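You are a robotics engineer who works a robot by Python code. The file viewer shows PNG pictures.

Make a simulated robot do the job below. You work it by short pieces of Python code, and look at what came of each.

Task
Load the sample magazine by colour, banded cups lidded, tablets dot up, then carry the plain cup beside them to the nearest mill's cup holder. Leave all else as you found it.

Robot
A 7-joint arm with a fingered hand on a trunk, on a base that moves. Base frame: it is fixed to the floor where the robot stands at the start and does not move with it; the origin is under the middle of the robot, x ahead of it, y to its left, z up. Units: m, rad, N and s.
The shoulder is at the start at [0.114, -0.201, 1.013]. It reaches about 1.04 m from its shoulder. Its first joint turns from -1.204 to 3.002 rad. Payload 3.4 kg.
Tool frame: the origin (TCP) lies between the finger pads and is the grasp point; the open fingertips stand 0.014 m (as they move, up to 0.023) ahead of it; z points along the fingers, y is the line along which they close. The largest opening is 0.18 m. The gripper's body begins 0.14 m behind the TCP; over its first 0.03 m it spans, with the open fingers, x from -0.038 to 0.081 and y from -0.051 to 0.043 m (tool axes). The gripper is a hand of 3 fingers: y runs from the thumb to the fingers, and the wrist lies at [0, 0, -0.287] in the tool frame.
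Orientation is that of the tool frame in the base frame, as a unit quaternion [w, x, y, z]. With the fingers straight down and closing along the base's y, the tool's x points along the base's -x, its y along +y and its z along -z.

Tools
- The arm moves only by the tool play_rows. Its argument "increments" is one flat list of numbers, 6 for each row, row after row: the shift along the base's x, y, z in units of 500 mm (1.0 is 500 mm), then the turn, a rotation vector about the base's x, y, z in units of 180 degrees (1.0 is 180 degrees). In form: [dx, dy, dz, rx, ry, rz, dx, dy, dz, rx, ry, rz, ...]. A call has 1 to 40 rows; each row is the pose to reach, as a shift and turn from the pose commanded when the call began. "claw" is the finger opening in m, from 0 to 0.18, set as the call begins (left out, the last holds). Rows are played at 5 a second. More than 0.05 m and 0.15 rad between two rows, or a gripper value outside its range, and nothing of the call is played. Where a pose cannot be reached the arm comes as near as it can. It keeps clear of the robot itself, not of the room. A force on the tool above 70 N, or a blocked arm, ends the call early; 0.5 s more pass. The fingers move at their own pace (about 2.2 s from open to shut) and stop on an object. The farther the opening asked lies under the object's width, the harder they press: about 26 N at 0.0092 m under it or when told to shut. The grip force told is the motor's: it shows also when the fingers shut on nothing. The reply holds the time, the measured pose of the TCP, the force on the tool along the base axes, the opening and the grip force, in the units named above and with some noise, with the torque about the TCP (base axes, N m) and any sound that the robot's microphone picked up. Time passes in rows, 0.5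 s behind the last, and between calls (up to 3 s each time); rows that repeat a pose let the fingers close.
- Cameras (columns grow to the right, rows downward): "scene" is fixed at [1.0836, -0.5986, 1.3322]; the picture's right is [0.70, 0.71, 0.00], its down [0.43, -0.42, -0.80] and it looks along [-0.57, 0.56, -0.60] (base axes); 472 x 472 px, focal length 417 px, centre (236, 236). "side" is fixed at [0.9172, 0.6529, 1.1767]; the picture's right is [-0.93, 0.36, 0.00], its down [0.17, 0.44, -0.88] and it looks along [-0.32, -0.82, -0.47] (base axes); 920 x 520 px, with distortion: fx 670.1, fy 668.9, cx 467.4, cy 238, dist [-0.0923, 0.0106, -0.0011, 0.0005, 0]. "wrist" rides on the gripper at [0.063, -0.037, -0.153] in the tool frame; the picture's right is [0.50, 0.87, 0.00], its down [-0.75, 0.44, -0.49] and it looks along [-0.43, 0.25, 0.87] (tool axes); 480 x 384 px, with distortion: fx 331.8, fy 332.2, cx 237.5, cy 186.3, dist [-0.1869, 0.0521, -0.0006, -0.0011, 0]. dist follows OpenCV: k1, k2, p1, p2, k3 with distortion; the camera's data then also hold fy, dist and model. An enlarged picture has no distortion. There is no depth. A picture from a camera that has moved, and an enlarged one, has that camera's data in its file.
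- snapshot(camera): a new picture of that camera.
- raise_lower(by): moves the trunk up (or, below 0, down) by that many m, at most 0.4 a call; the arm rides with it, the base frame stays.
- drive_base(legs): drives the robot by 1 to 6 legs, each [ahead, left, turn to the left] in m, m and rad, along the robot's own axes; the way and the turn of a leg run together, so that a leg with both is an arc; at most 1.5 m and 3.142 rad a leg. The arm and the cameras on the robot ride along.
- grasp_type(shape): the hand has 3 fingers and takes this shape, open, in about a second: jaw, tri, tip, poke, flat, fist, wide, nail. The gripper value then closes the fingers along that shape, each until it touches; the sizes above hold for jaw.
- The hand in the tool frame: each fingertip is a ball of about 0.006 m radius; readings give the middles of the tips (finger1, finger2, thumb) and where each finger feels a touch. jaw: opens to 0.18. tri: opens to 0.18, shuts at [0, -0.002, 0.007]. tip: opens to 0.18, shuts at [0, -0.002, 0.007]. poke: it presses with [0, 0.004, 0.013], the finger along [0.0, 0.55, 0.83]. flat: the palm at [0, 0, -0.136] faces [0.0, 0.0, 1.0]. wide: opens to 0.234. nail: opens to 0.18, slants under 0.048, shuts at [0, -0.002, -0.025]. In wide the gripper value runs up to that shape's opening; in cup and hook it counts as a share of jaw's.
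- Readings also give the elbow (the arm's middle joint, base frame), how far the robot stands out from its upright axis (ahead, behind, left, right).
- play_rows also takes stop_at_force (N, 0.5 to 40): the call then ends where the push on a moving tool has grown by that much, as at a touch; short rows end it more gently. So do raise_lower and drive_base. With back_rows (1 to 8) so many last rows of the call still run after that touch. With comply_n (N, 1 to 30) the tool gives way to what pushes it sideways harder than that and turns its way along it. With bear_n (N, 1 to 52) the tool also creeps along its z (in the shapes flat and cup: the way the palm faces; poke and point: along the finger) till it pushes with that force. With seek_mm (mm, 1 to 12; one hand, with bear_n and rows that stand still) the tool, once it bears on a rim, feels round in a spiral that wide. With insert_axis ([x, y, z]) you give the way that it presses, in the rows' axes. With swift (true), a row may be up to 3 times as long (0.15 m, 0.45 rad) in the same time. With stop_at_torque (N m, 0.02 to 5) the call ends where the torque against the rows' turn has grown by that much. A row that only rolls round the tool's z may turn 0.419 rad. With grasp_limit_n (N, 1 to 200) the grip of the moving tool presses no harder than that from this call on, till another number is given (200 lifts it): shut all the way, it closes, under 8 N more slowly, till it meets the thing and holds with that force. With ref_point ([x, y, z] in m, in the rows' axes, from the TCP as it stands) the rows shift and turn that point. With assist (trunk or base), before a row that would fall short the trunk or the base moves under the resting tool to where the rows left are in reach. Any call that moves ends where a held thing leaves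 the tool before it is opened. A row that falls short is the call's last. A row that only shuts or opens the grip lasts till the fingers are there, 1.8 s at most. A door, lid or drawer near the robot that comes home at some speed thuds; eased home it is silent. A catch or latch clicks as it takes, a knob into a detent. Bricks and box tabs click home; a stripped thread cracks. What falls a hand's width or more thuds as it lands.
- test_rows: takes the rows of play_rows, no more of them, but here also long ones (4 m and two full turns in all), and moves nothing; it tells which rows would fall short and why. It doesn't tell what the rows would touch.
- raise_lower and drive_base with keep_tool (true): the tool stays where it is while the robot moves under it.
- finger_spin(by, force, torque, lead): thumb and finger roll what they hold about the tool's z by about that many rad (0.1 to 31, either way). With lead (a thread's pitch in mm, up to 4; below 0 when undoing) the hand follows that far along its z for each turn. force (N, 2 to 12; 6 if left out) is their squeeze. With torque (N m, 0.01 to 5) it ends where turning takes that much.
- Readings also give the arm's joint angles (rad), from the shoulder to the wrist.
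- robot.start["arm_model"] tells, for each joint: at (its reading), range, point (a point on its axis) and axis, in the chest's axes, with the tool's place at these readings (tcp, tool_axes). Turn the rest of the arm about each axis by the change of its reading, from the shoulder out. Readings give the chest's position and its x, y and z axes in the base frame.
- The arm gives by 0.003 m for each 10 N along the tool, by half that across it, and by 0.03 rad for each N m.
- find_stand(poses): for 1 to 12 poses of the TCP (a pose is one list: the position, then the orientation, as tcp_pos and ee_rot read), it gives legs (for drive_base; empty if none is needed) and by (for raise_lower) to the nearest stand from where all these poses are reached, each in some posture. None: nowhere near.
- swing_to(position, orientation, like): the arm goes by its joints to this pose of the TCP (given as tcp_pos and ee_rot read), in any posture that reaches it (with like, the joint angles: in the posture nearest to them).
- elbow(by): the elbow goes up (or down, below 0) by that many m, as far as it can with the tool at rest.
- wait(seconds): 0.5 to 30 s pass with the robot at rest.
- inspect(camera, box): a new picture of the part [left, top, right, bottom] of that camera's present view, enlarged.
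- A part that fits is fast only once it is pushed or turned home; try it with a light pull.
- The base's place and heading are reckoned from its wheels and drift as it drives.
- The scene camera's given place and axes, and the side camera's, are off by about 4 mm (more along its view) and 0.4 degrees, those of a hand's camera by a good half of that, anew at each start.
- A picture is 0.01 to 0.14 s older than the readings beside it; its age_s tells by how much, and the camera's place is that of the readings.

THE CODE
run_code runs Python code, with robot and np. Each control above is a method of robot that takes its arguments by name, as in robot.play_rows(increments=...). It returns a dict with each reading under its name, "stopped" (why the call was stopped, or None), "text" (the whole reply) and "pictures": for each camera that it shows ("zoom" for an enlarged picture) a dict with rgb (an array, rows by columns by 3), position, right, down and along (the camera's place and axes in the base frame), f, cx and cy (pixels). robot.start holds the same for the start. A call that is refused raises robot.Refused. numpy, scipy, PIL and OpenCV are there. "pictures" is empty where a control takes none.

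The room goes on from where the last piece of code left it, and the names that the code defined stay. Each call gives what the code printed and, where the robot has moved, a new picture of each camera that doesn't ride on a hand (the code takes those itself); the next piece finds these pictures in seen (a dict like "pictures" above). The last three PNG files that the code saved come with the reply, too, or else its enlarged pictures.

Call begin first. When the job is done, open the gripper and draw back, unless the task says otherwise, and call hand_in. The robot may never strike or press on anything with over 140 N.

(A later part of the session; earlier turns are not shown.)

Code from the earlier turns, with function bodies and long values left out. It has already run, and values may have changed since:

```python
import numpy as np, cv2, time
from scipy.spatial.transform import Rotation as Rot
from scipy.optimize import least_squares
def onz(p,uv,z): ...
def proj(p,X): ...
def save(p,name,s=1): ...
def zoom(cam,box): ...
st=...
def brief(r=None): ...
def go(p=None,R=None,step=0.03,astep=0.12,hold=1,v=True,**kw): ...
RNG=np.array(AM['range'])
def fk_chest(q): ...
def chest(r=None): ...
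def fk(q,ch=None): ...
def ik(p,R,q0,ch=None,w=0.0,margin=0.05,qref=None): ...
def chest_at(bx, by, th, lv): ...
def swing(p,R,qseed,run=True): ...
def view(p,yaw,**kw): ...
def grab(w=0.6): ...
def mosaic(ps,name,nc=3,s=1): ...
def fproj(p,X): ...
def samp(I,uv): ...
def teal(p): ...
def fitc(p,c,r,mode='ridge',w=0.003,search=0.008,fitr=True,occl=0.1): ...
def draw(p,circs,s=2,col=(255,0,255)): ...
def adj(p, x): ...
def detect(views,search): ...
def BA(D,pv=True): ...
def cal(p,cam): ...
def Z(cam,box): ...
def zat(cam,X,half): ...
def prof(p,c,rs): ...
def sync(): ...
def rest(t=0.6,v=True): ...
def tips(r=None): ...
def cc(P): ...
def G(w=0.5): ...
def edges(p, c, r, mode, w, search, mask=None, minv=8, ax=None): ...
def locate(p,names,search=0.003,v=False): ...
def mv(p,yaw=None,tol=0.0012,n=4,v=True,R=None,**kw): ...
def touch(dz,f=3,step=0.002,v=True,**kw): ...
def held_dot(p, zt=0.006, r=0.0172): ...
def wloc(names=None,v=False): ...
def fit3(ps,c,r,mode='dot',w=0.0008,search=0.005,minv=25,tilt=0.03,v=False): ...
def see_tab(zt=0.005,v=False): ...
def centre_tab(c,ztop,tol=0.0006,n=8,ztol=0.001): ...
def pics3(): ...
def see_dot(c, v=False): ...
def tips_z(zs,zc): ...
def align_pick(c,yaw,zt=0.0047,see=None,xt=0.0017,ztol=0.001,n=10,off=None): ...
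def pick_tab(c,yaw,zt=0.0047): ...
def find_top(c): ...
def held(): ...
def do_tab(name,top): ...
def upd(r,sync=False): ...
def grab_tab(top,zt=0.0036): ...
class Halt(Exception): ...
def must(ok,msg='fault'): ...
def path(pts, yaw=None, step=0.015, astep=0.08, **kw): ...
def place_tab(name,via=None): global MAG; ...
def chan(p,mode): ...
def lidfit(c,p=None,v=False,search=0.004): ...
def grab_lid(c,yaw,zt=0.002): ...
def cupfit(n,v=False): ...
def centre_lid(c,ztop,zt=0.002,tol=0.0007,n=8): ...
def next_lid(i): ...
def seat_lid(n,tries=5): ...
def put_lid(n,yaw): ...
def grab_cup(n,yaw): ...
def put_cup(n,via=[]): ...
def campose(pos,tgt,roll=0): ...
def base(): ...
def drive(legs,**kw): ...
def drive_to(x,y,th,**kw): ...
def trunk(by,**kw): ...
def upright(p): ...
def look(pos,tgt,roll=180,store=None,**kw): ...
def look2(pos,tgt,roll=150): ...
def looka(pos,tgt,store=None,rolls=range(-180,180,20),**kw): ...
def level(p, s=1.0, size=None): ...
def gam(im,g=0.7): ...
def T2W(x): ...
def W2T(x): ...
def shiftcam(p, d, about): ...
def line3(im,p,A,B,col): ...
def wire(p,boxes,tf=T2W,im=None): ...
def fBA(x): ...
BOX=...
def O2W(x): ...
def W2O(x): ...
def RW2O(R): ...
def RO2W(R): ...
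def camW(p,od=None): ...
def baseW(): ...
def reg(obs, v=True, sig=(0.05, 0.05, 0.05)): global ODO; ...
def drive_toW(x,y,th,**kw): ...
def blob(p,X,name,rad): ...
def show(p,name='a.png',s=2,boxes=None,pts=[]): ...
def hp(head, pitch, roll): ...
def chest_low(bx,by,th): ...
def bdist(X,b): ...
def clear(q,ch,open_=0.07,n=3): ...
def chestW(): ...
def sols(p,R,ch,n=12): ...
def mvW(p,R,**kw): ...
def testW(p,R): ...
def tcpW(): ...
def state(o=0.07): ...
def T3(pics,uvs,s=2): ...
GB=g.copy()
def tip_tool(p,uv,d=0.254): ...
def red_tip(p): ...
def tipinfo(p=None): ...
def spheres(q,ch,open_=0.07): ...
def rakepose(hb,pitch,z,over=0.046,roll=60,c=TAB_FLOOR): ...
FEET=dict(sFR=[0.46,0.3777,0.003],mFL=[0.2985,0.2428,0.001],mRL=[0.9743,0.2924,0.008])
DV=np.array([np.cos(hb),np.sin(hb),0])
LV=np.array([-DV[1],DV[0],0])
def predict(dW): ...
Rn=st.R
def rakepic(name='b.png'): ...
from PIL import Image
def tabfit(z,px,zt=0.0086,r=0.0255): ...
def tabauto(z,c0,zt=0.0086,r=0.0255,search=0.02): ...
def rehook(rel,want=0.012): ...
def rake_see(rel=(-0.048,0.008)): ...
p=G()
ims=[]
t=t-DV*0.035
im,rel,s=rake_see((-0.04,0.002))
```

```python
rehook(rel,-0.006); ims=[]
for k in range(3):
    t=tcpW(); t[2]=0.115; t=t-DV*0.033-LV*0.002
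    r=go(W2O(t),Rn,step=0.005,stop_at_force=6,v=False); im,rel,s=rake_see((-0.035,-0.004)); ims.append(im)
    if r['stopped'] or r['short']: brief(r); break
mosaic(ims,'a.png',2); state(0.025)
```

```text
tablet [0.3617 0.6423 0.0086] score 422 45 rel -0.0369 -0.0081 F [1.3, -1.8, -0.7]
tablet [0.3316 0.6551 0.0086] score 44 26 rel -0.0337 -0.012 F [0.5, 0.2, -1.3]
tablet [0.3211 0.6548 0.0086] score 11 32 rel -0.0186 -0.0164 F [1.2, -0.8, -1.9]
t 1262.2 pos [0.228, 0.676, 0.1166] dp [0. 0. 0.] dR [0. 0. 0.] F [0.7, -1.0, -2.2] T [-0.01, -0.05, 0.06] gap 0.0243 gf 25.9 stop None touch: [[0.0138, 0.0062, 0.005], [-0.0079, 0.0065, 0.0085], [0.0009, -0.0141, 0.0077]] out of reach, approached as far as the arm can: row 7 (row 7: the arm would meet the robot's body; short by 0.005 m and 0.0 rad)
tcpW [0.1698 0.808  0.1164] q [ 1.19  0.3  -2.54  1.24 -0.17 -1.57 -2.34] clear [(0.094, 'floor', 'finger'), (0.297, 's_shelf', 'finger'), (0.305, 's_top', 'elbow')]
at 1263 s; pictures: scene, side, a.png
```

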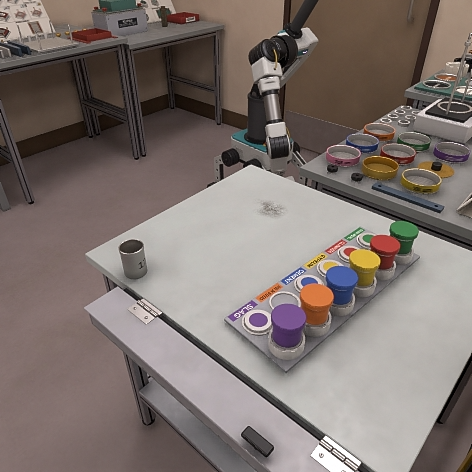

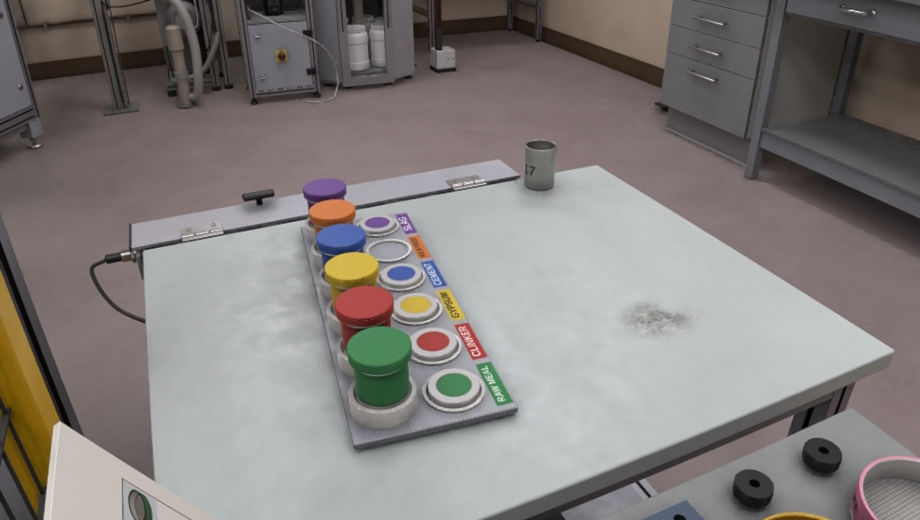

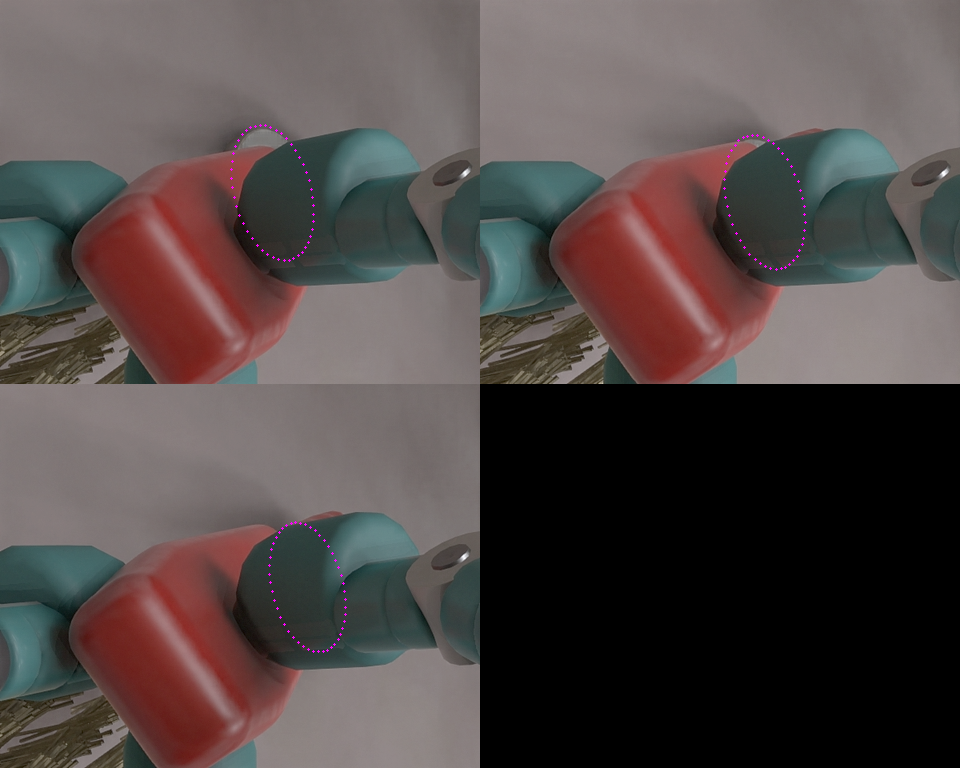

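```python
t=tcpW(); t[2]=0.116
go(W2O(t+DV*0.02+LV*0.004),Rn,step=0.005,stop_at_force=6,v=False)
go(W2O(t+DV*0.03+[0,0,0.04]),Rn,step=0.008,stop_at_force=6,v=False)
r=go(W2O(t+DV*0.03-LV*0.04+[0,0,0.07]),Rn,step=0.01); state(0.025); print(st.r['elbow'],O2W(st.r['elbow']))
p=G(); Image.fromarray(gam(p['rgb'])).resize((960,768)).save('b.png'); PT0=p
im,rel,s=rake_see((-0.05,0.02)); save(im,'a.png')
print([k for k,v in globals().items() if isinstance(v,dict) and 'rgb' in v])
```

```text
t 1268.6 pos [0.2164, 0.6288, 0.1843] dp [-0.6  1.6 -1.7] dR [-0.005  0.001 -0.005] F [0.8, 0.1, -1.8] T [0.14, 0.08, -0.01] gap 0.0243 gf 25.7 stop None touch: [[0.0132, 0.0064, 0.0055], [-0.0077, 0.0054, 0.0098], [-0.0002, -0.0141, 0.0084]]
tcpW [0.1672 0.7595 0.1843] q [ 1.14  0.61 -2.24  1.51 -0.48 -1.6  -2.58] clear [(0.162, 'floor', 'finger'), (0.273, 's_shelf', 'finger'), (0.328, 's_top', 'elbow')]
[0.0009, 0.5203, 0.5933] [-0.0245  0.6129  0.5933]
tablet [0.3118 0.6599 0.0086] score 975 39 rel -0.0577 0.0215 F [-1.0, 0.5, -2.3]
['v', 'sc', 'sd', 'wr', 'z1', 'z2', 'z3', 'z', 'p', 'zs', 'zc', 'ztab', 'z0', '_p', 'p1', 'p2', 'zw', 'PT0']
at 1270 s; pictures: scene, side, b.png, a.png
```

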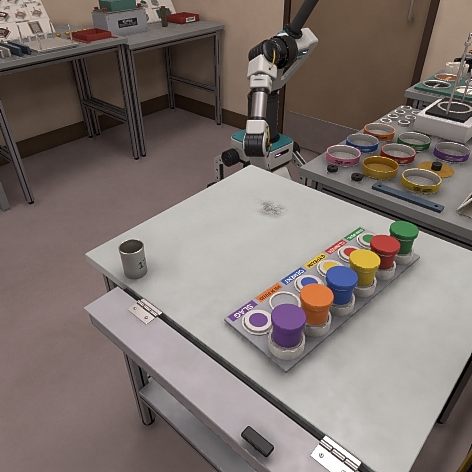

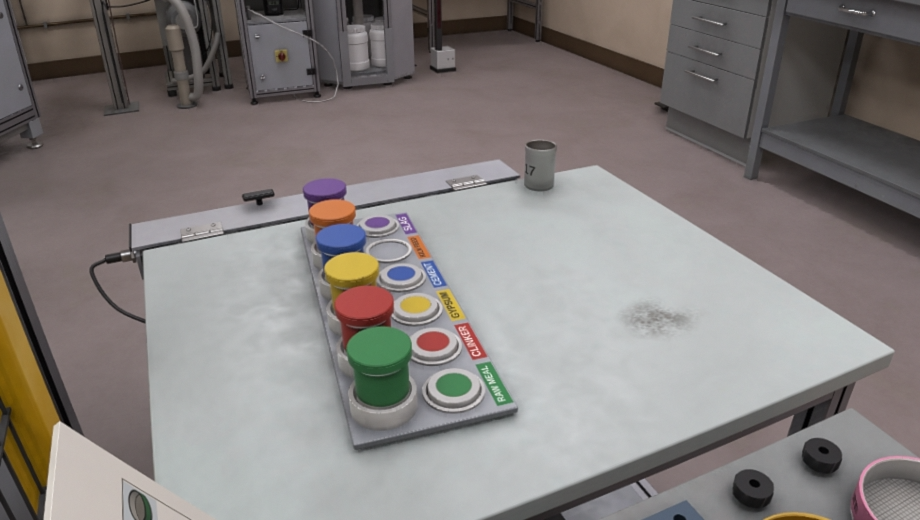

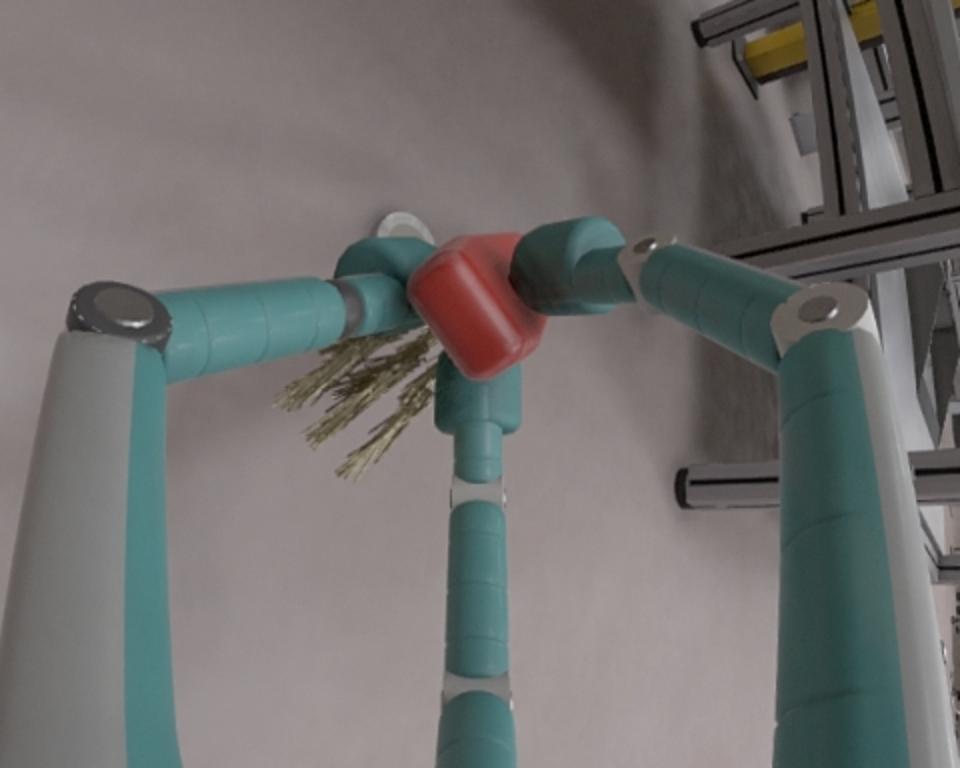

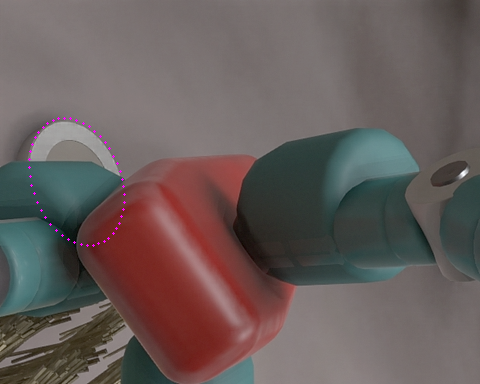

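```python
TABF=np.array([0.3118,0.6599,0.0086])
t=tcpW(); go(W2O(t+[0,0,0.05]),Rn,step=0.01,v=False)
r=drive([[-0.40,0,0]]); print(baseW()); brief(); state(0.025)
b=baseW()
tgt=np.array([b[0]+0.70,b[1]-0.14,0.33]); Rt=hp(20,22,60)
print(testW(tgt,Rt))
```

```text
base [-0.6426, 1.0682, -0.209] tcp [-0.177, 0.7133, 0.2338] None []
[-0.7584  1.0321 -0.0226]
t 1274.1 pos [-0.177, 0.7133, 0.2338] dp [0. 0. 0.] dR [0. 0. 0.] F [-0.5, -0.2, -2.4] T [0.14, 0.11, 0.02] gap 0.0242 gf 26.1 stop None touch: [[0.0134, 0.0058, 0.0053], [-0.0079, 0.0061, 0.0082], [-0.0001, -0.0125, 0.0082]]
tcpW [-0.235   0.7696  0.2338] q [ 1.18  0.69 -2.23  1.69 -0.51 -1.67 -2.66] clear [(0.21, 'floor', 'finger'), (0.665, 's_shelf', 'finger'), (0.666, 'm_top', 'elbow')]
every row is in reach
at 1274 s; pictures: scene, side
```

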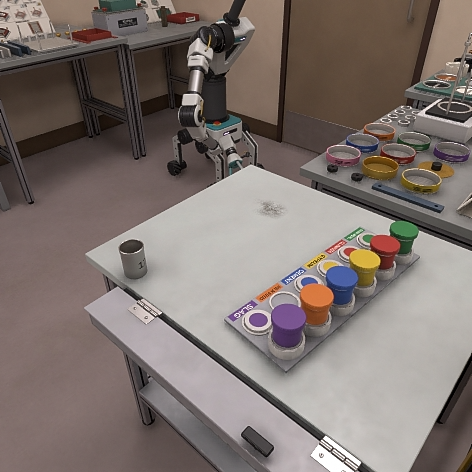

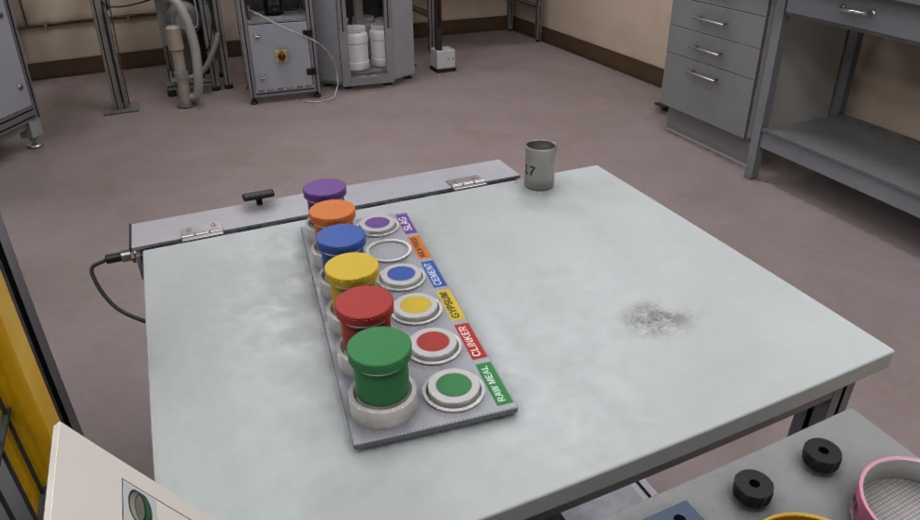

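```python
tgt=np.array([b[0]+0.62,b[1]-0.22,0.66]); Rt=hp(20,22,60)
print(testW(tgt,Rt))
r=go(W2O(tgt),RW2O(Rt),step=0.018,astep=0.05); state(0.025)
zc=zat('scene',tcpW()+[0.1,0,-0.04],60); p=G(); Image.fromarray(gam(p['rgb'])).resize((960,768)).save('b.png'); save(gam(zc['rgb']),'a.png',2); print(zc['rgb'].shape)
```

```text
would fall short: row 1 (row 1: joint 3, 7 at its end (1 is at the shoulder); short by 0.173 m and 0.314 rad; another posture of the arm reaches the last pose; with assist the robot looks for a place from which the rows are in reach)
t 1277.8 pos [-0.1129, 0.7291, 0.4858] dp [0. 0. 0.] dR [0. 0. 0.] F [-0.4, -0.2, -2.2] T [0.09, 0.11, 0.01] gap 0.024 gf 26.2 stop None touch: [[0.0134, 0.0059, 0.0046], [-0.0083, 0.005, 0.01], [0.0, -0.0123, 0.0087]] out of reach, approached as far as the arm can: row 17 (row 17: joint 3, 7 at its end (1 is at the shoulder); short by 0.018 m and 0.035 rad)
tcpW [-0.175   0.797   0.4858] q [ 1.8   1.15 -2.55  2.33 -0.84 -1.38 -3.03] clear [(0.463, 'floor', 'finger'), (0.566, 's_top', 'finger'), (0.592, 's_apron', 'finger')]
(472, 472, 3)
at 1278 s; pictures: scene, side, b.png, a.png
```

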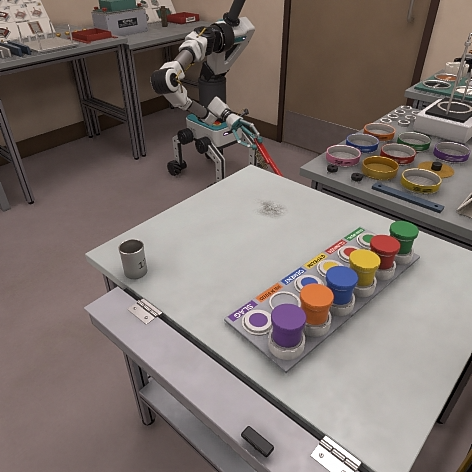

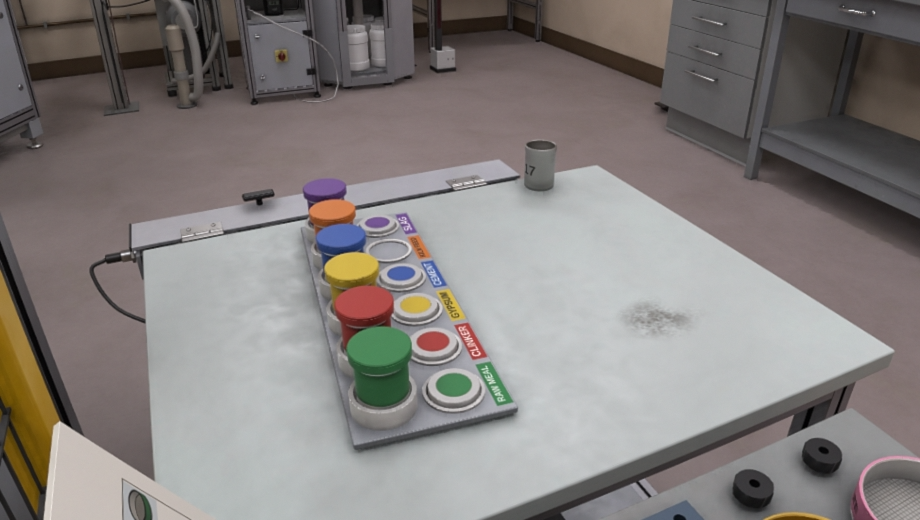

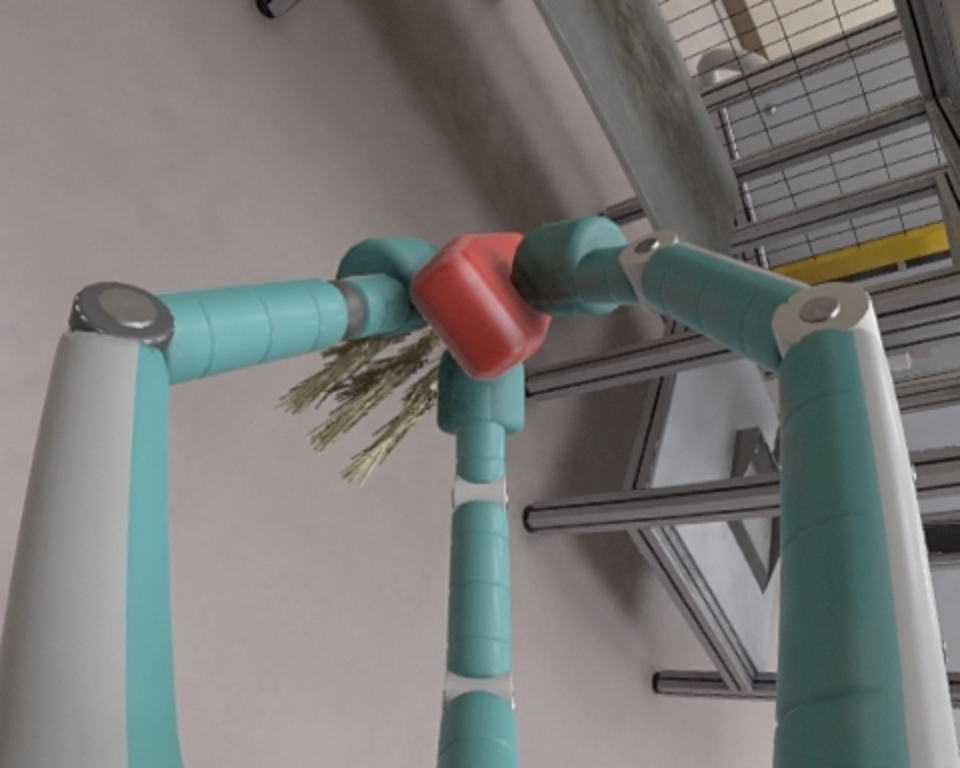

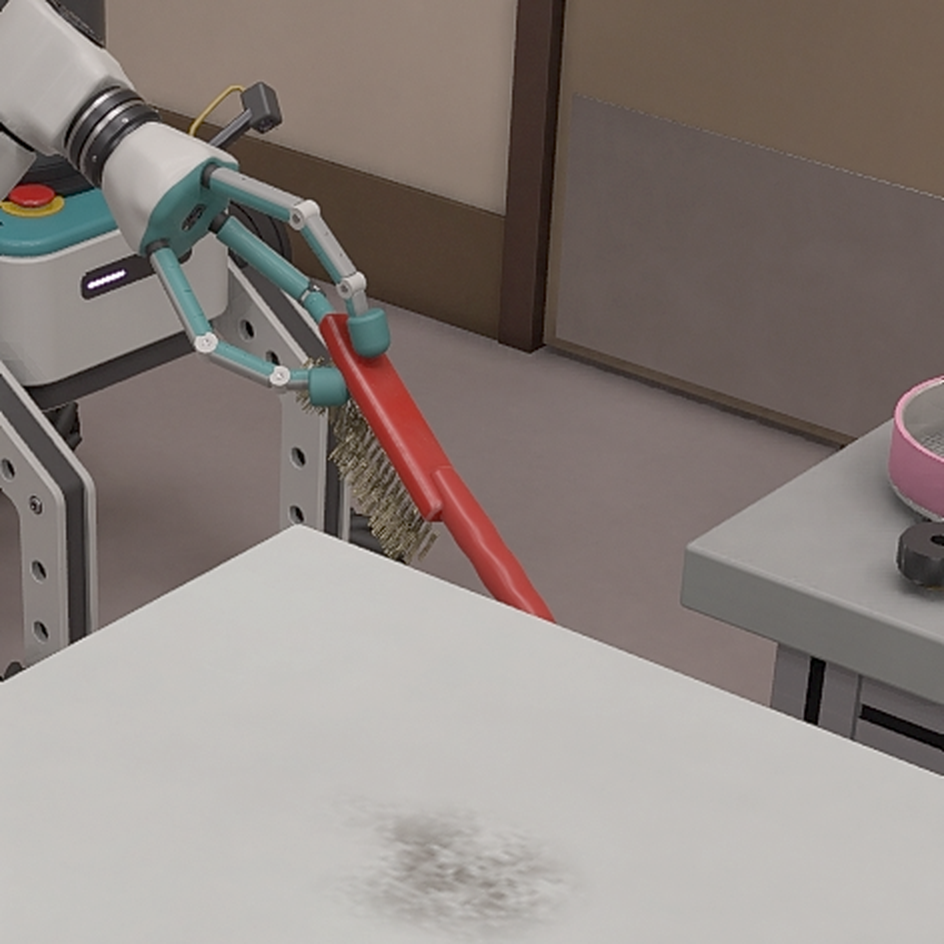

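```python
r=trunk(0.2); state(0.025)
zc=zat('scene',tcpW()+[0.09,-0.02,-0.05],48); p=G(); PB=p; ZB=zc
zw=cal(zoom('wrist',[120,90,320,250]),'wrist'); zw['tp']=p['tp']; zw['tR']=p['tR']; ZW=zw
save(gam(zc['rgb']),'a.png',2); save(gam(zw['rgb']),'b.png',2); print(zw['rgb'].shape)
print(RNG)
```

```text
trunk [-0.202, 0.34] [-0.5825, 1.0504, 1.0967] [0.9603, -0.2021, -0.1925] tcp [-0.1154, 0.7273, 0.6866] None False
tcpW [-0.1771  0.7948  0.6866] q [ 1.48  1.09 -2.39  2.15 -0.65 -1.17 -3.02] clear [(0.533, 's_top', 'finger'), (0.573, 's_apron', 'finger'), (0.648, 'm_top', 'finger')]
(384, 480, 3)
[[-1.1519  2.9671]
 [-0.4014  2.5656]
 [-2.5656  2.5656]
 [ 0.0349  2.5133]
 [-2.8623  2.8623]
 [-2.0071  2.0071]
 [-3.002   3.002 ]]
at 1282 s; pictures: scene, side, a.png, b.png
```

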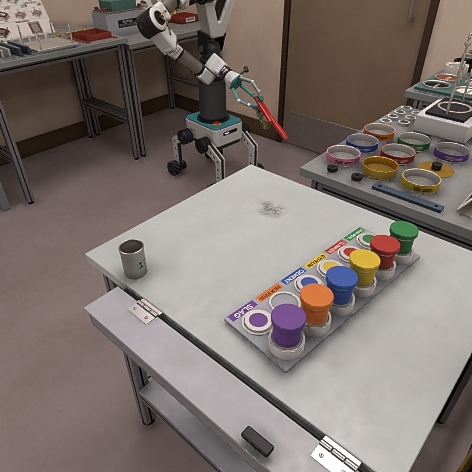

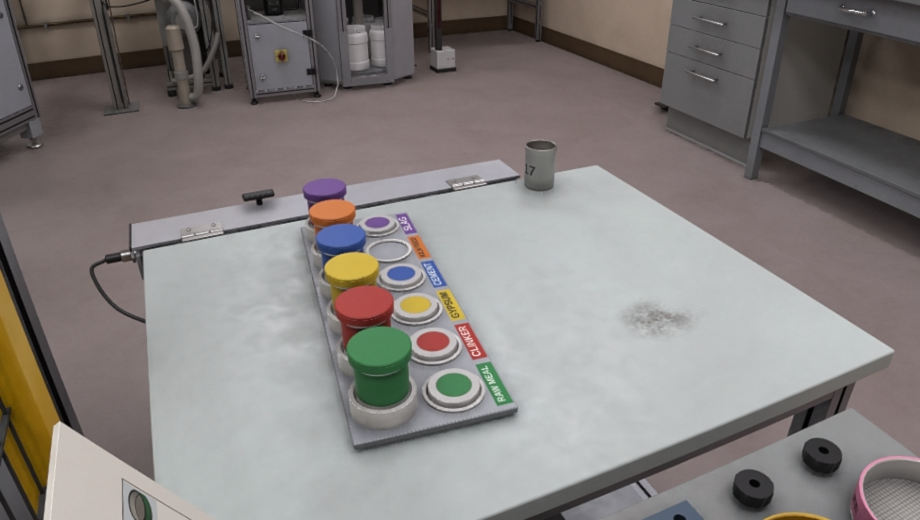

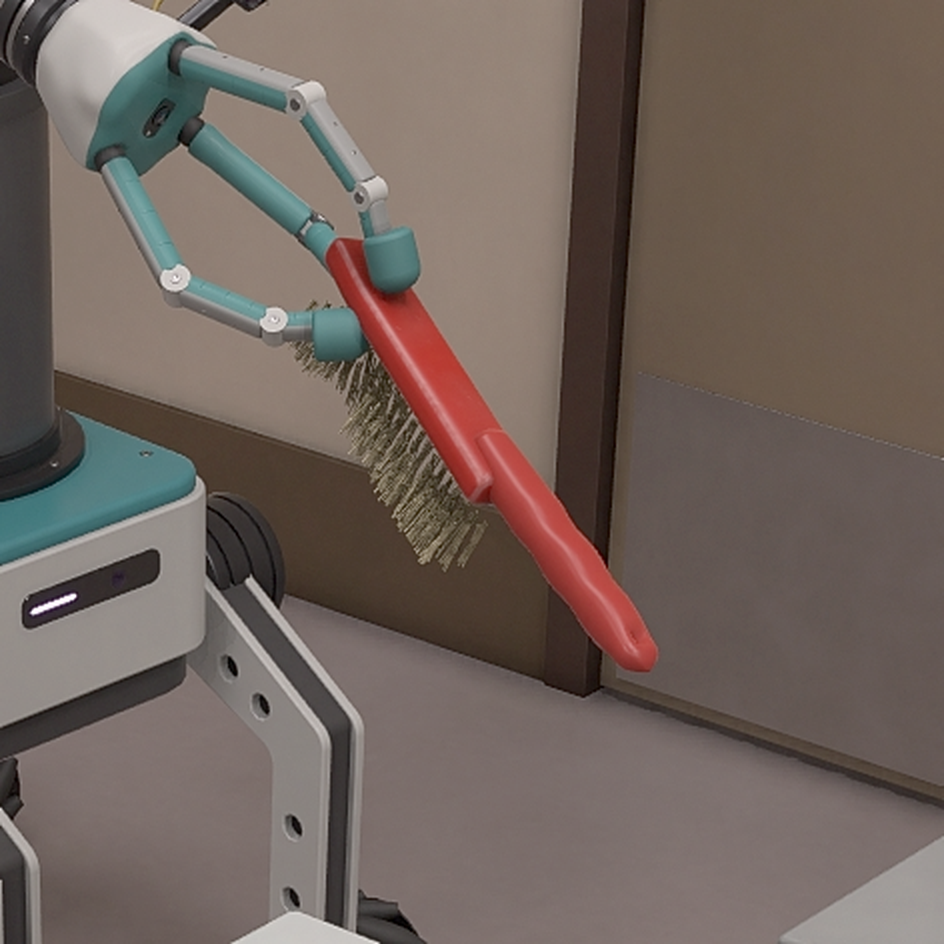

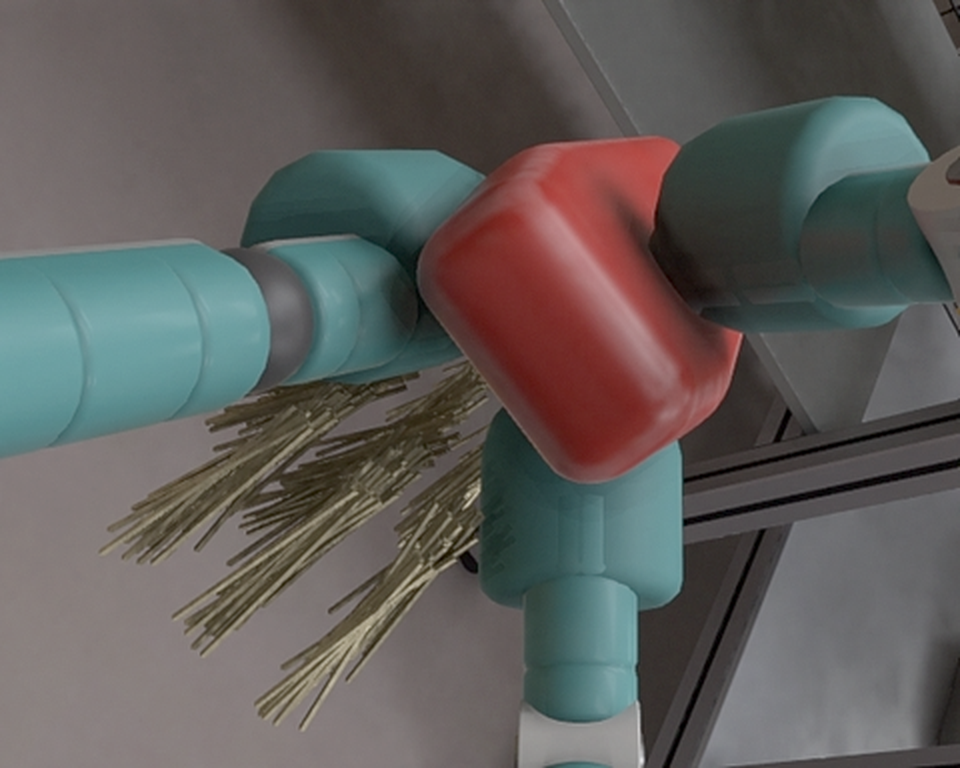

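```python
tp=O2W(PB['tp']); tR=RO2W(PB['tR']); zwW=camW(ZW)
def model(x):
    R=Rot.from_rotvec(x[3:6]); o=x[:3]; w,h,L=x[6:9]
    P=lambda a,l,u: tp+tR.apply(o+R.apply([a,l,u]))
    return P,R,o,w,h,L
def res(x):
    P,R,o,w,h,L=model(x); out=[]
    for X,uv in [(P(0,w/2,0),(535,165)),(P(0,-w/2,0),(690,405)),(P(0,w/2,-h),(410,262)),(P(0,-w/2,-h),(578,495))]: out+=list((proj(zwW,X)*2-uv)/8)
    out+=list((proj(zwW,P(L,w/2,0))*2-(672,135))/25)
    for X,uv in [(P(0,-w/2,0),(335,238)),(P(0,-w/2,-h),(322,255)),(P(L,-w/2,0),(488,481)),(P(L,-w/2,-h),(474,504)),(P(0.276,0,0.012),(650,664))]: out+=list((proj(ZB,X)*2+x[9:11]-uv)/4)
    out.append(R.inv().apply(np.array([0.0134,0.0059,0.0046])-o)[2]/0.001)
    out+= [(w-0.03)/0.004,(h-0.016)/0.004]
    return np.array(out)
R0=tR.inv()*Rot.from_euler('ZYX',[-15,28,-20],degrees=True)
s=least_squares(res,np.r_[0.01,0.0,-0.02,R0.as_rotvec(),0.03,0.016,0.14,0,0],x_scale=[1e-3]*3+[1e-2]*3+[1e-3]*3+[1,1]); print(s.x,s.fun.round(1))
BRt=Rot.from_rotvec(s.x[3:6]); Bo=s.x[:3]
print('brush in world ZYX',(tR*BRt).as_euler('ZYX',degrees=True),'hand z',tR.apply([0,0,1]),'TCP in brush',BRt.inv().apply(-Bo),'hand axis in brush',BRt.inv().apply([0,0,1]),'cam dir in brush',BRt.inv().apply([0.866,-0.5,0]))
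```

```text
[ 0.022  -0.0075 -0.0371 -1.9449 -0.7319 -2.246   0.0236  0.0128  0.1553  7.6774 20.9433] [-0.2  0.3  1.4  0.2 -0.2 -0.3 -0.4 -0.5 -0.8  0.3 -0.1 -0.2  0.   0.9  0.1  0.1  0.2 -0.3 -0.3 -0.5  0.8 -1.6 -0.8]
brush in world ZYX [-16.7041  26.6569 -14.2829] hand z [ 0.9042  0.0512 -0.4241] TCP in brush [ 0.0413 -0.0036 -0.0141] hand axis in brush [0.9511 0.2986 0.0791] cam dir in brush [-0.2863  0.756   0.5886]
at 1282 s; pictures: none, as the robot has not moved
```

```python
def RBr(pitch,head=7.9): return Rot.from_euler('ZYX',[head,pitch,0],degrees=True)*BRt.inv()
GB2=np.array([0.420,0.108,0.258])+Rot.from_euler('z',7.9,degrees=True).apply([0.035,-0.003,-0.012]); print(GB2,GB)
def sols(p,R,ch,n=60,seed=0):
    rng=np.random.default_rng(seed); out=[]
    for i in range(n):
        q,e=ik(p,R,rng.uniform(RNG[:,0],RNG[:,1]),ch,margin=0.1)
        if e<1e-3 and all(np.abs(q-o).max()>0.35 for o in out): out.append(q)
    return sorted(out,key=lambda q:(q[2]))
for bx,by in [(-0.416,0.2515),(-0.33,0.15)]:
    ch=chest_low(bx,by,0); R=RBr(16); print('base',bx,by,'hand z',R.apply([0,0,1]))
    for q in sols(GB2,R,ch): print(q.round(2),fk(q,ch)[2][3].round(2),clear(q,ch,0.025,2))
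```

```text
[0.4551 0.1098 0.246 ] [0.4399 0.1106 0.251 ]
base -0.416 0.2515 hand z [ 0.8861  0.4245 -0.1861]
[ 1.43  0.34 -2.19  0.84  1.91  0.92  1.02] [ 0.04 -0.05  0.63] [(0.009, 'm_shelf', 'finger'), (0.104, 'm_legFL', 'finger')]
[ 1.36  0.3  -2.16  0.35 -1.6  -0.88 -1.58] [ 0.02 -0.04  0.61] [(0.009, 'm_shelf', 'finger'), (0.104, 'm_legFL', 'finger')]
[ 1.26  0.34 -1.54  0.39 -2.2  -0.76 -1.55] [ 0.01 -0.05  0.6 ] [(0.009, 'm_shelf', 'finger'), (0.104, 'm_legFL', 'finger')]
[ 1.17  0.41 -1.5   0.85  1.34  0.65  1.  ] [-0.02 -0.07  0.58] [(0.009, 'm_shelf', 'finger'), (0.104, 'm_legFL', 'finger')]
[ 0.99  0.32 -1.01  0.76  0.71  0.53  1.23] [-0.06 -0.04  0.55] [(0.009, 'm_shelf', 'finger'), (0.104, 'm_legFL', 'finger')]
[ 1.15  0.35 -1.01  0.48 -2.76 -0.65 -1.46] [-0.02 -0.06  0.58] [(0.009, 'm_shelf', 'finger'), (0.104, 'm_legFL', 'finger')]
[ 0.93  0.16 -0.57  0.58 -0.01  0.58  1.57] [-0.07  0.01  0.54] [(0.009, 'm_shelf', 'finger'), (0.104, 'm_legFL', 'finger')]
[ 0.97  0.28 -0.37  0.7   2.67 -0.53 -1.13] [-0.06 -0.04  0.55] [(0.009, 'm_shelf', 'finger'), (0.104, 'm_legFL', 'finger')]
[ 0.91  0.2  -0.16  0.78  2.31 -0.54 -0.95] [-0.08 -0.02  0.54] [(0.009, 'm_shelf', 'finger'), (0.104, 'm_legFL', 'finger')]
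[ 0.95  0.02 -0.01  0.42 -0.7   0.72  1.75] [-0.06  0.04  0.54] [(0.009, 'm_shelf', 'finger'), (0.104, 'm_legFL', 'finger')]
[ 0.89  0.    0.29  0.86  1.7  -0.69 -0.76] [-0.08  0.04  0.53] [(0.009, 'm_shelf', 'finger'), (0.104, 'm_legFL', 'finger')]
[ 0.99 -0.15  0.73  0.85  1.29 -0.89 -0.78] [-0.06  0.09  0.54] [(0.009, 'm_shelf', 'finger'), (0.104, 'm_legFL', 'finger')]
[ 1.43 -0.12  2.09  0.64  0.25 -1.2  -1.24] [0.05 0.07 0.62] [(0.009, 'm_shelf', 'finger'), (0.104, 'm_legFL', 'finger')]
base -0.33 0.15 hand z [ 0.8861  0.4245 -0.1861]
[ 1.46  0.32 -2.23  1.2   2.16  1.09  0.65] [ 0.13 -0.15  0.63] [(0.009, 'm_shelf', 'finger'), (0.061, 'm_top', 'elbow')]
[ 1.21  0.41 -1.77  0.8  -1.63 -0.82 -2.11] [ 0.07 -0.17  0.59] [(0.009, 'm_shelf', 'finger'), (0.104, 'm_legFL', 'finger')]
[ 1.21  0.45 -1.71  1.23  1.85  0.81  0.49] [ 0.06 -0.19  0.59] [(0.009, 'm_shelf', 'finger'), (0.104, 'm_legFL', 'finger')]
[ 0.93  0.39 -1.01  0.87 -2.39 -0.53 -1.96] [-0.   -0.17  0.55] [(0.009, 'm_shelf', 'finger'), (0.104, 'm_legFL', 'finger')]
[ 0.8   0.35 -0.95  1.23  1.26  0.4   0.5 ] [-0.05 -0.16  0.53] [(0.009, 'm_shelf', 'finger'), (0.104, 'm_legFL', 'finger')]
[ 0.83  0.34 -0.74  0.93 -2.76 -0.43 -1.78] [-0.03 -0.16  0.54] [(0.009, 'm_shelf', 'finger'), (0.104, 'm_legFL', 'finger')]
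[ 0.69  0.23 -0.72  1.17  0.78  0.31  0.78] [-0.08 -0.12  0.51] [(0.009, 'm_shelf', 'finger'), (0.104, 'm_legFL', 'finger')]
[ 0.65  0.15 -0.6   1.09  0.37  0.32  1.07] [-0.09 -0.09  0.51] [(0.009, 'm_shelf', 'finger'), (0.104, 'm_legFL', 'finger')]
[ 0.7   0.23 -0.39  1.1   2.75 -0.31 -1.29] [-0.07 -0.13  0.52] [(0.009, 'm_shelf', 'finger'), (0.104, 'm_legFL', 'finger')]
[ 0.63  0.03 -0.38  0.97 -0.2   0.39  1.46] [-0.09 -0.05  0.5 ] [(0.009, 'm_shelf', 'finger'), (0.104, 'm_legFL', 'finger')]
[ 0.6   0.01 -0.07  1.23  1.89 -0.39 -0.74] [-0.1  -0.05  0.5 ] [(0.009, 'm_shelf', 'finger'), (0.104, 'm_legFL', 'finger')]
[ 0.64 -0.14  0.    0.86 -0.83  0.56  1.76] [-0.09  0.    0.51] [(0.009, 'm_shelf', 'finger'), (0.104, 'm_legFL', 'finger')]
[ 0.64 -0.29  0.39  1.24  1.41 -0.71 -0.68] [-0.09  0.05  0.52] [(0.009, 'm_shelf', 'finger'), (0.104, 'm_legFL', 'finger')]
[ 1.55 -0.3   2.47  1.03  0.1  -1.42 -1.49] [0.15 0.04 0.65] [(0.008, 'm_shelf', 'finger'), (0.034, 'm_top', 'elbow')]
at 1282 s; pictures: none, as the robot has not moved
```

```python
r=trunk(-0.2); b=baseW()
tgt=np.array([b[0]+0.70,b[1]-0.12,0.40]); Rt=RBr(18)
tx=testW(tgt,Rt); print(tx)
if 'every row' in tx:
    r=go(W2O(tgt),RW2O(Rt),step=0.018,astep=0.05); state(0.025)
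    r=drive_toW(-0.76,0.22,0.0); print(baseW()); brief(); state(0.025)
    p=G(); Image.fromarray(gam(p['rgb'])).resize((960,768)).save('b.png'); P1=p
print(FEET)
```

```text
trunk [-0.002, 0.54] [-0.4762, 1.0289, 0.8974] [0.8162, -0.1698, -0.5523] tcp [-0.1134, 0.729, 0.4885] None False
every row is in reach
t 1288.1 pos [0.0224, 0.8199, 0.4003] dp [-0.9 -0.7  0.3] dR [ 0.001  0.006 -0.003] F [-0.6, 0.7, -2.3] T [0.02, 0.18, 0.0] gap 0.0236 gf 26.2 stop None touch: [[0.013, 0.0068, 0.0048], [-0.0083, 0.0071, 0.0097], [0.0002, -0.0122, 0.0089]]
tcpW [-0.0589  0.9113  0.4003] q [ 1.56  0.87 -2.17  1.68 -1.23 -0.96 -2.52] clear [(0.372, 'floor', 'finger'), (0.493, 's_shelf', 'finger'), (0.497, 's_top', 'finger')]
base [-0.7943, 0.2841, -0.189] tcp [-0.1272, 0.0465, 0.3982] None []
[-0.7621  0.2335 -0.0026]
t 1293.1 pos [-0.1272, 0.0465, 0.3982] dp [0. 0. 0.] dR [0. 0. 0.] F [-0.4, 0.4, -2.0] T [0.0, 0.18, 0.01] gap 0.0237 gf 26.2 stop None touch: [[0.0138, 0.0069, 0.0055], [-0.0067, 0.0074, 0.0102], [0.0001, -0.0126, 0.009]]
tcpW [-0.0625  0.1236  0.3982] q [ 1.56  0.87 -2.17  1.68 -1.23 -0.96 -2.53] clear [(0.337, 'm_legFL', 'finger'), (0.371, 'floor', 'finger'), (0.374, 'm_shelf', 'finger')]
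{'sFR': [0.46, 0.3777, 0.003], 'mFL': [0.2985, 0.2428, 0.001], 'mRL': [0.9743, 0.2924, 0.008]}
at 1294 s; pictures: scene, side, b.png
```

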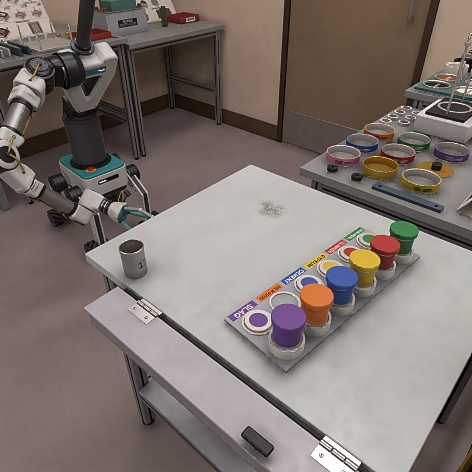

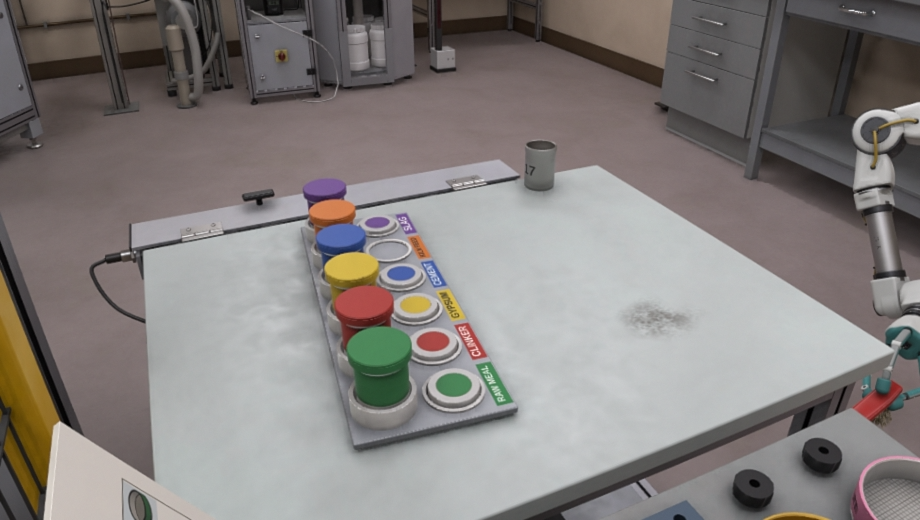

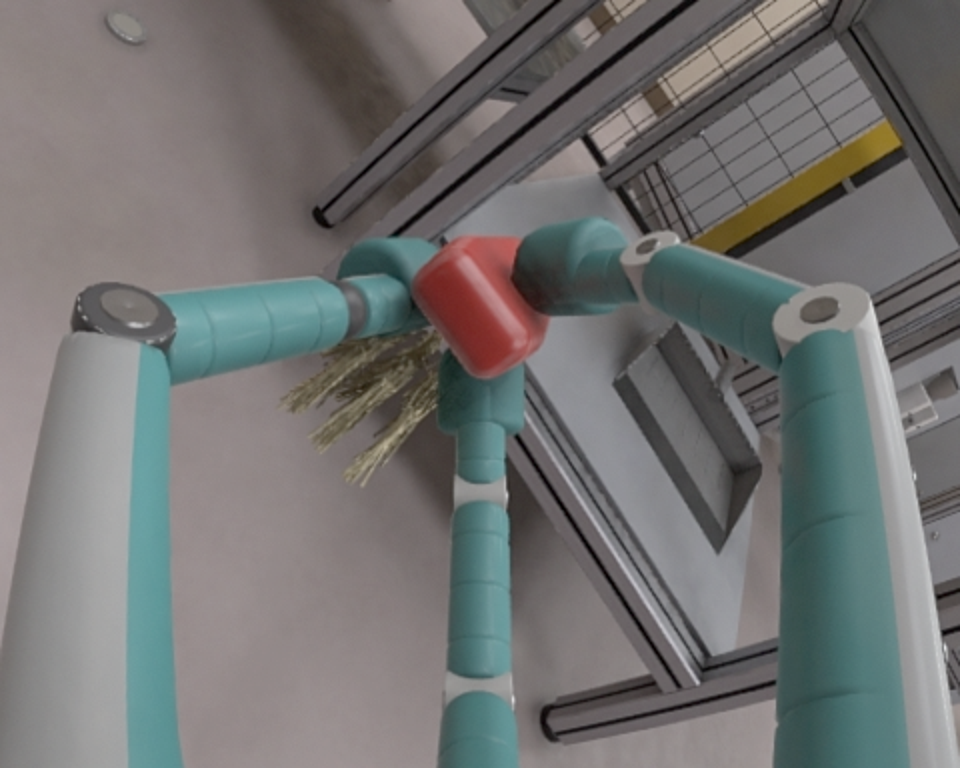

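```python
FEET['mFR']=list(T2W([0.038,-0.571,0.002]))
obs=[(P1,np.array([319,217])/2,FEET['sFR']),(P1,np.array([613,382])/2,[0.493,0.020,0.204]),(P1,np.array([547,724])/2,FEET['mFR'])]
print([fproj(camW(P1),np.array(X))*2 for _,_,X in obs])
reg(obs,sig=(0.03,0.03,0.03)); print(baseW(),tcpW())
print('tablet',onz(camW(P1),(126/2,27/2),0.0086))
zs=zat('side',tcpW(),45); save(show(zs,pts=[tcpW()]) if False else gam(zs['rgb']),'b.png'); print(proj(zs,tcpW()),zs['rgb'].shape)
save(wire(camW(P1),BOX),'a.png',2)
```

```text
[array([327.3942, 230.7285]), array([616.2214, 396.4737]), array([561.6599, 751.0208])]
base in world [-0.767   0.2232 -0.014 ] change [-0.0044 -0.0066 -0.0124] res [ 0.6 -0.3 -2.6 -1.9  4.6  3.5]
[-0.767   0.2232 -0.014 ] [-0.0695  0.1088  0.3993]
tablet [0.3091 0.6616 0.0086]
[702.3305 260.2401] (518, 920, 3)
at 1294 s; pictures: b.png, a.png
```

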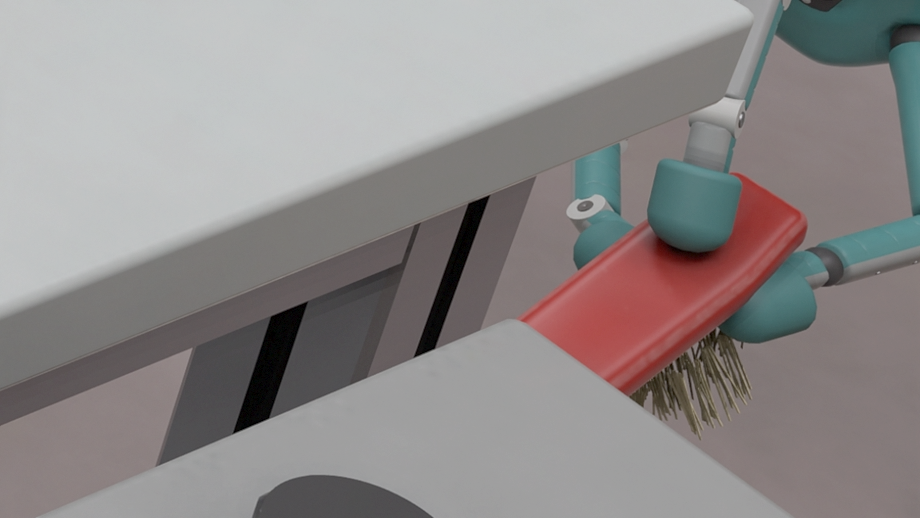

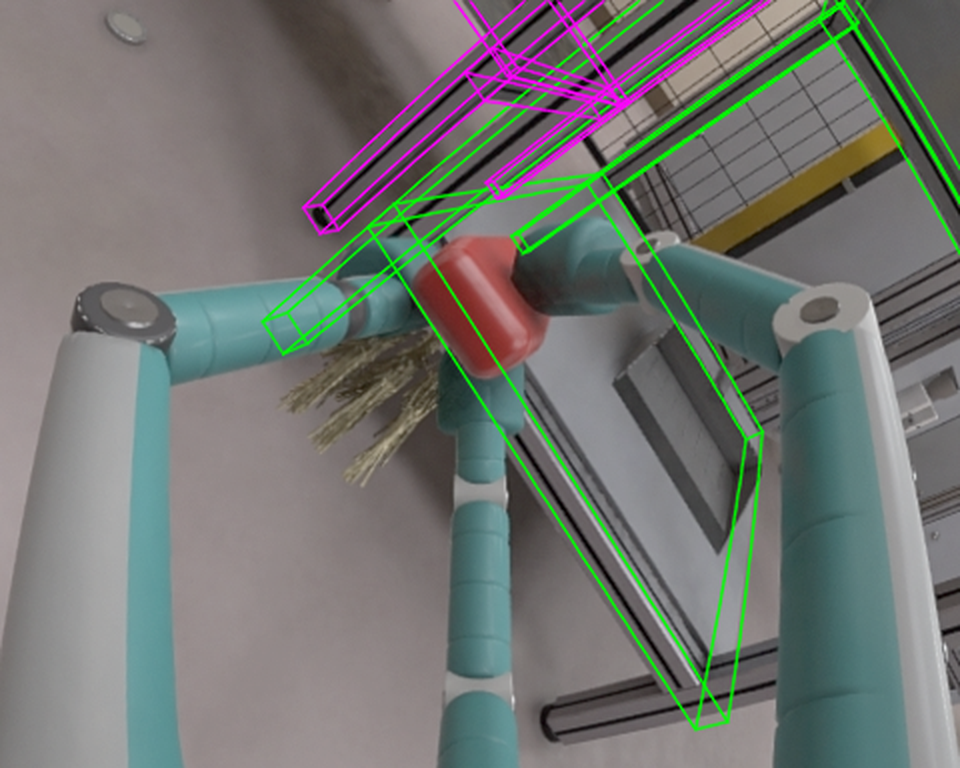

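```python
b=baseW(); Rt=RBr(16)
tgt=np.array([b[0]+0.82,0.11,0.345]); tx=testW(tgt,Rt); print(tx)
if 'every row' in tx:
    r=go(W2O(tgt),RW2O(Rt),step=0.018,astep=0.05,stop_at_force=6); state(0.025)
    d=np.r_[GB2[:2]-tcpW()[:2],0]; print('drive',d)
    c,C=chestW(); print(clear(np.array(st.r['joint angles']),(c+d,C),0.025,4))
```

```text
every row is in reach
t 1299.7 pos [-0.0065, 0.0268, 0.3465] dp [ 0.9 -0.3  1.5] dR [-0.001  0.002 -0.001] F [0.6, 0.0, -1.6] T [0.01, 0.19, 0.0] gap 0.0229 gf 25.9 stop None touch: [[0.0127, 0.0069, 0.0048], [-0.0071, 0.007, 0.0101], [0.0005, -0.0133, 0.0093]]
tcpW [0.0539 0.1099 0.3465] q [ 1.56  0.63 -2.12  1.18 -1.33 -0.86 -2.19] clear [(0.233, 'm_legFL', 'finger'), (0.246, 'm_shelf', 'finger'), (0.319, 'floor', 'finger')]
drive [ 0.4011 -0.      0.    ]
[(0.101, 'm_legFL', 'finger'), (0.108, 'm_top', 'elbow'), (0.114, 'm_shelf', 'finger'), (0.127, 'm_apron', 'elbow')]
at 1300 s; pictures: scene, side
```

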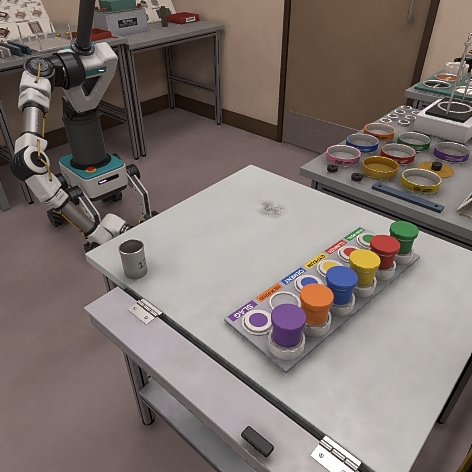

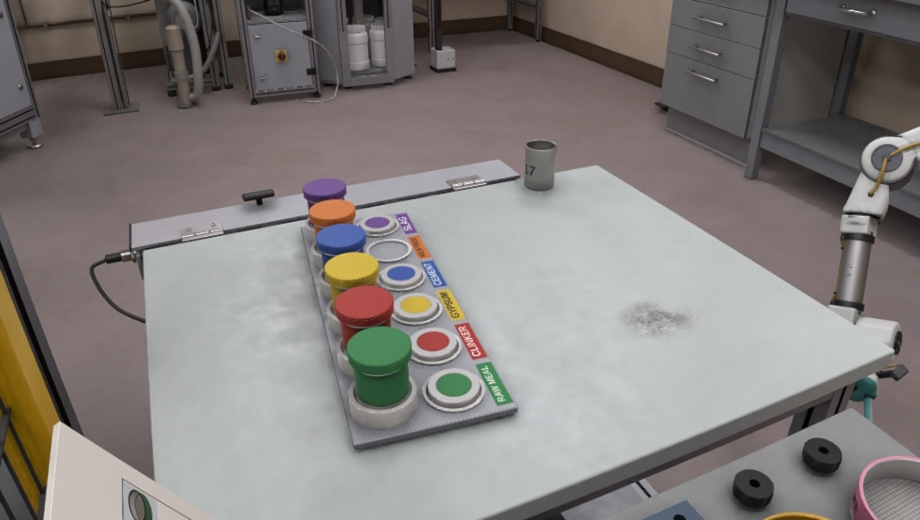

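```python
b=baseW(); r=drive_toW(b[0]+0.395,b[1],b[2],stop_at_force=8); print(baseW()); brief(); state(0.025)
p=G(); P2=p; im=wire(camW(p),BOX); save(im,'a.png',2)
print('dustpan corner px',fproj(camW(p),np.array([0.493,0.020,0.204]))*2)
```

```text
base [-0.4145, 0.2118, -0.187] tcp [0.374, -0.0397, 0.3461] None []
[-0.3799  0.2214 -0.013 ]
t 1308.9 pos [0.374, -0.0397, 0.3461] dp [0. 0. 0.] dR [0. 0. 0.] F [-0.6, -0.4, -2.8] T [-0.01, 0.17, 0.0] gap 0.0231 gf 25.8 stop None touch: [[0.0129, 0.0085, 0.0054], [-0.0068, 0.0069, 0.0104], [0.0, -0.0121, 0.009]]
tcpW [0.4402 0.1102 0.3461] q [ 1.56  0.63 -2.12  1.18 -1.33 -0.86 -2.19] clear [(0.097, 'm_legFL', 'finger'), (0.113, 'm_shelf', 'finger'), (0.123, 'm_top', 'elbow')]
dustpan corner px [391.2317 638.498 ]
at 1309 s; pictures: scene, side, a.png
```

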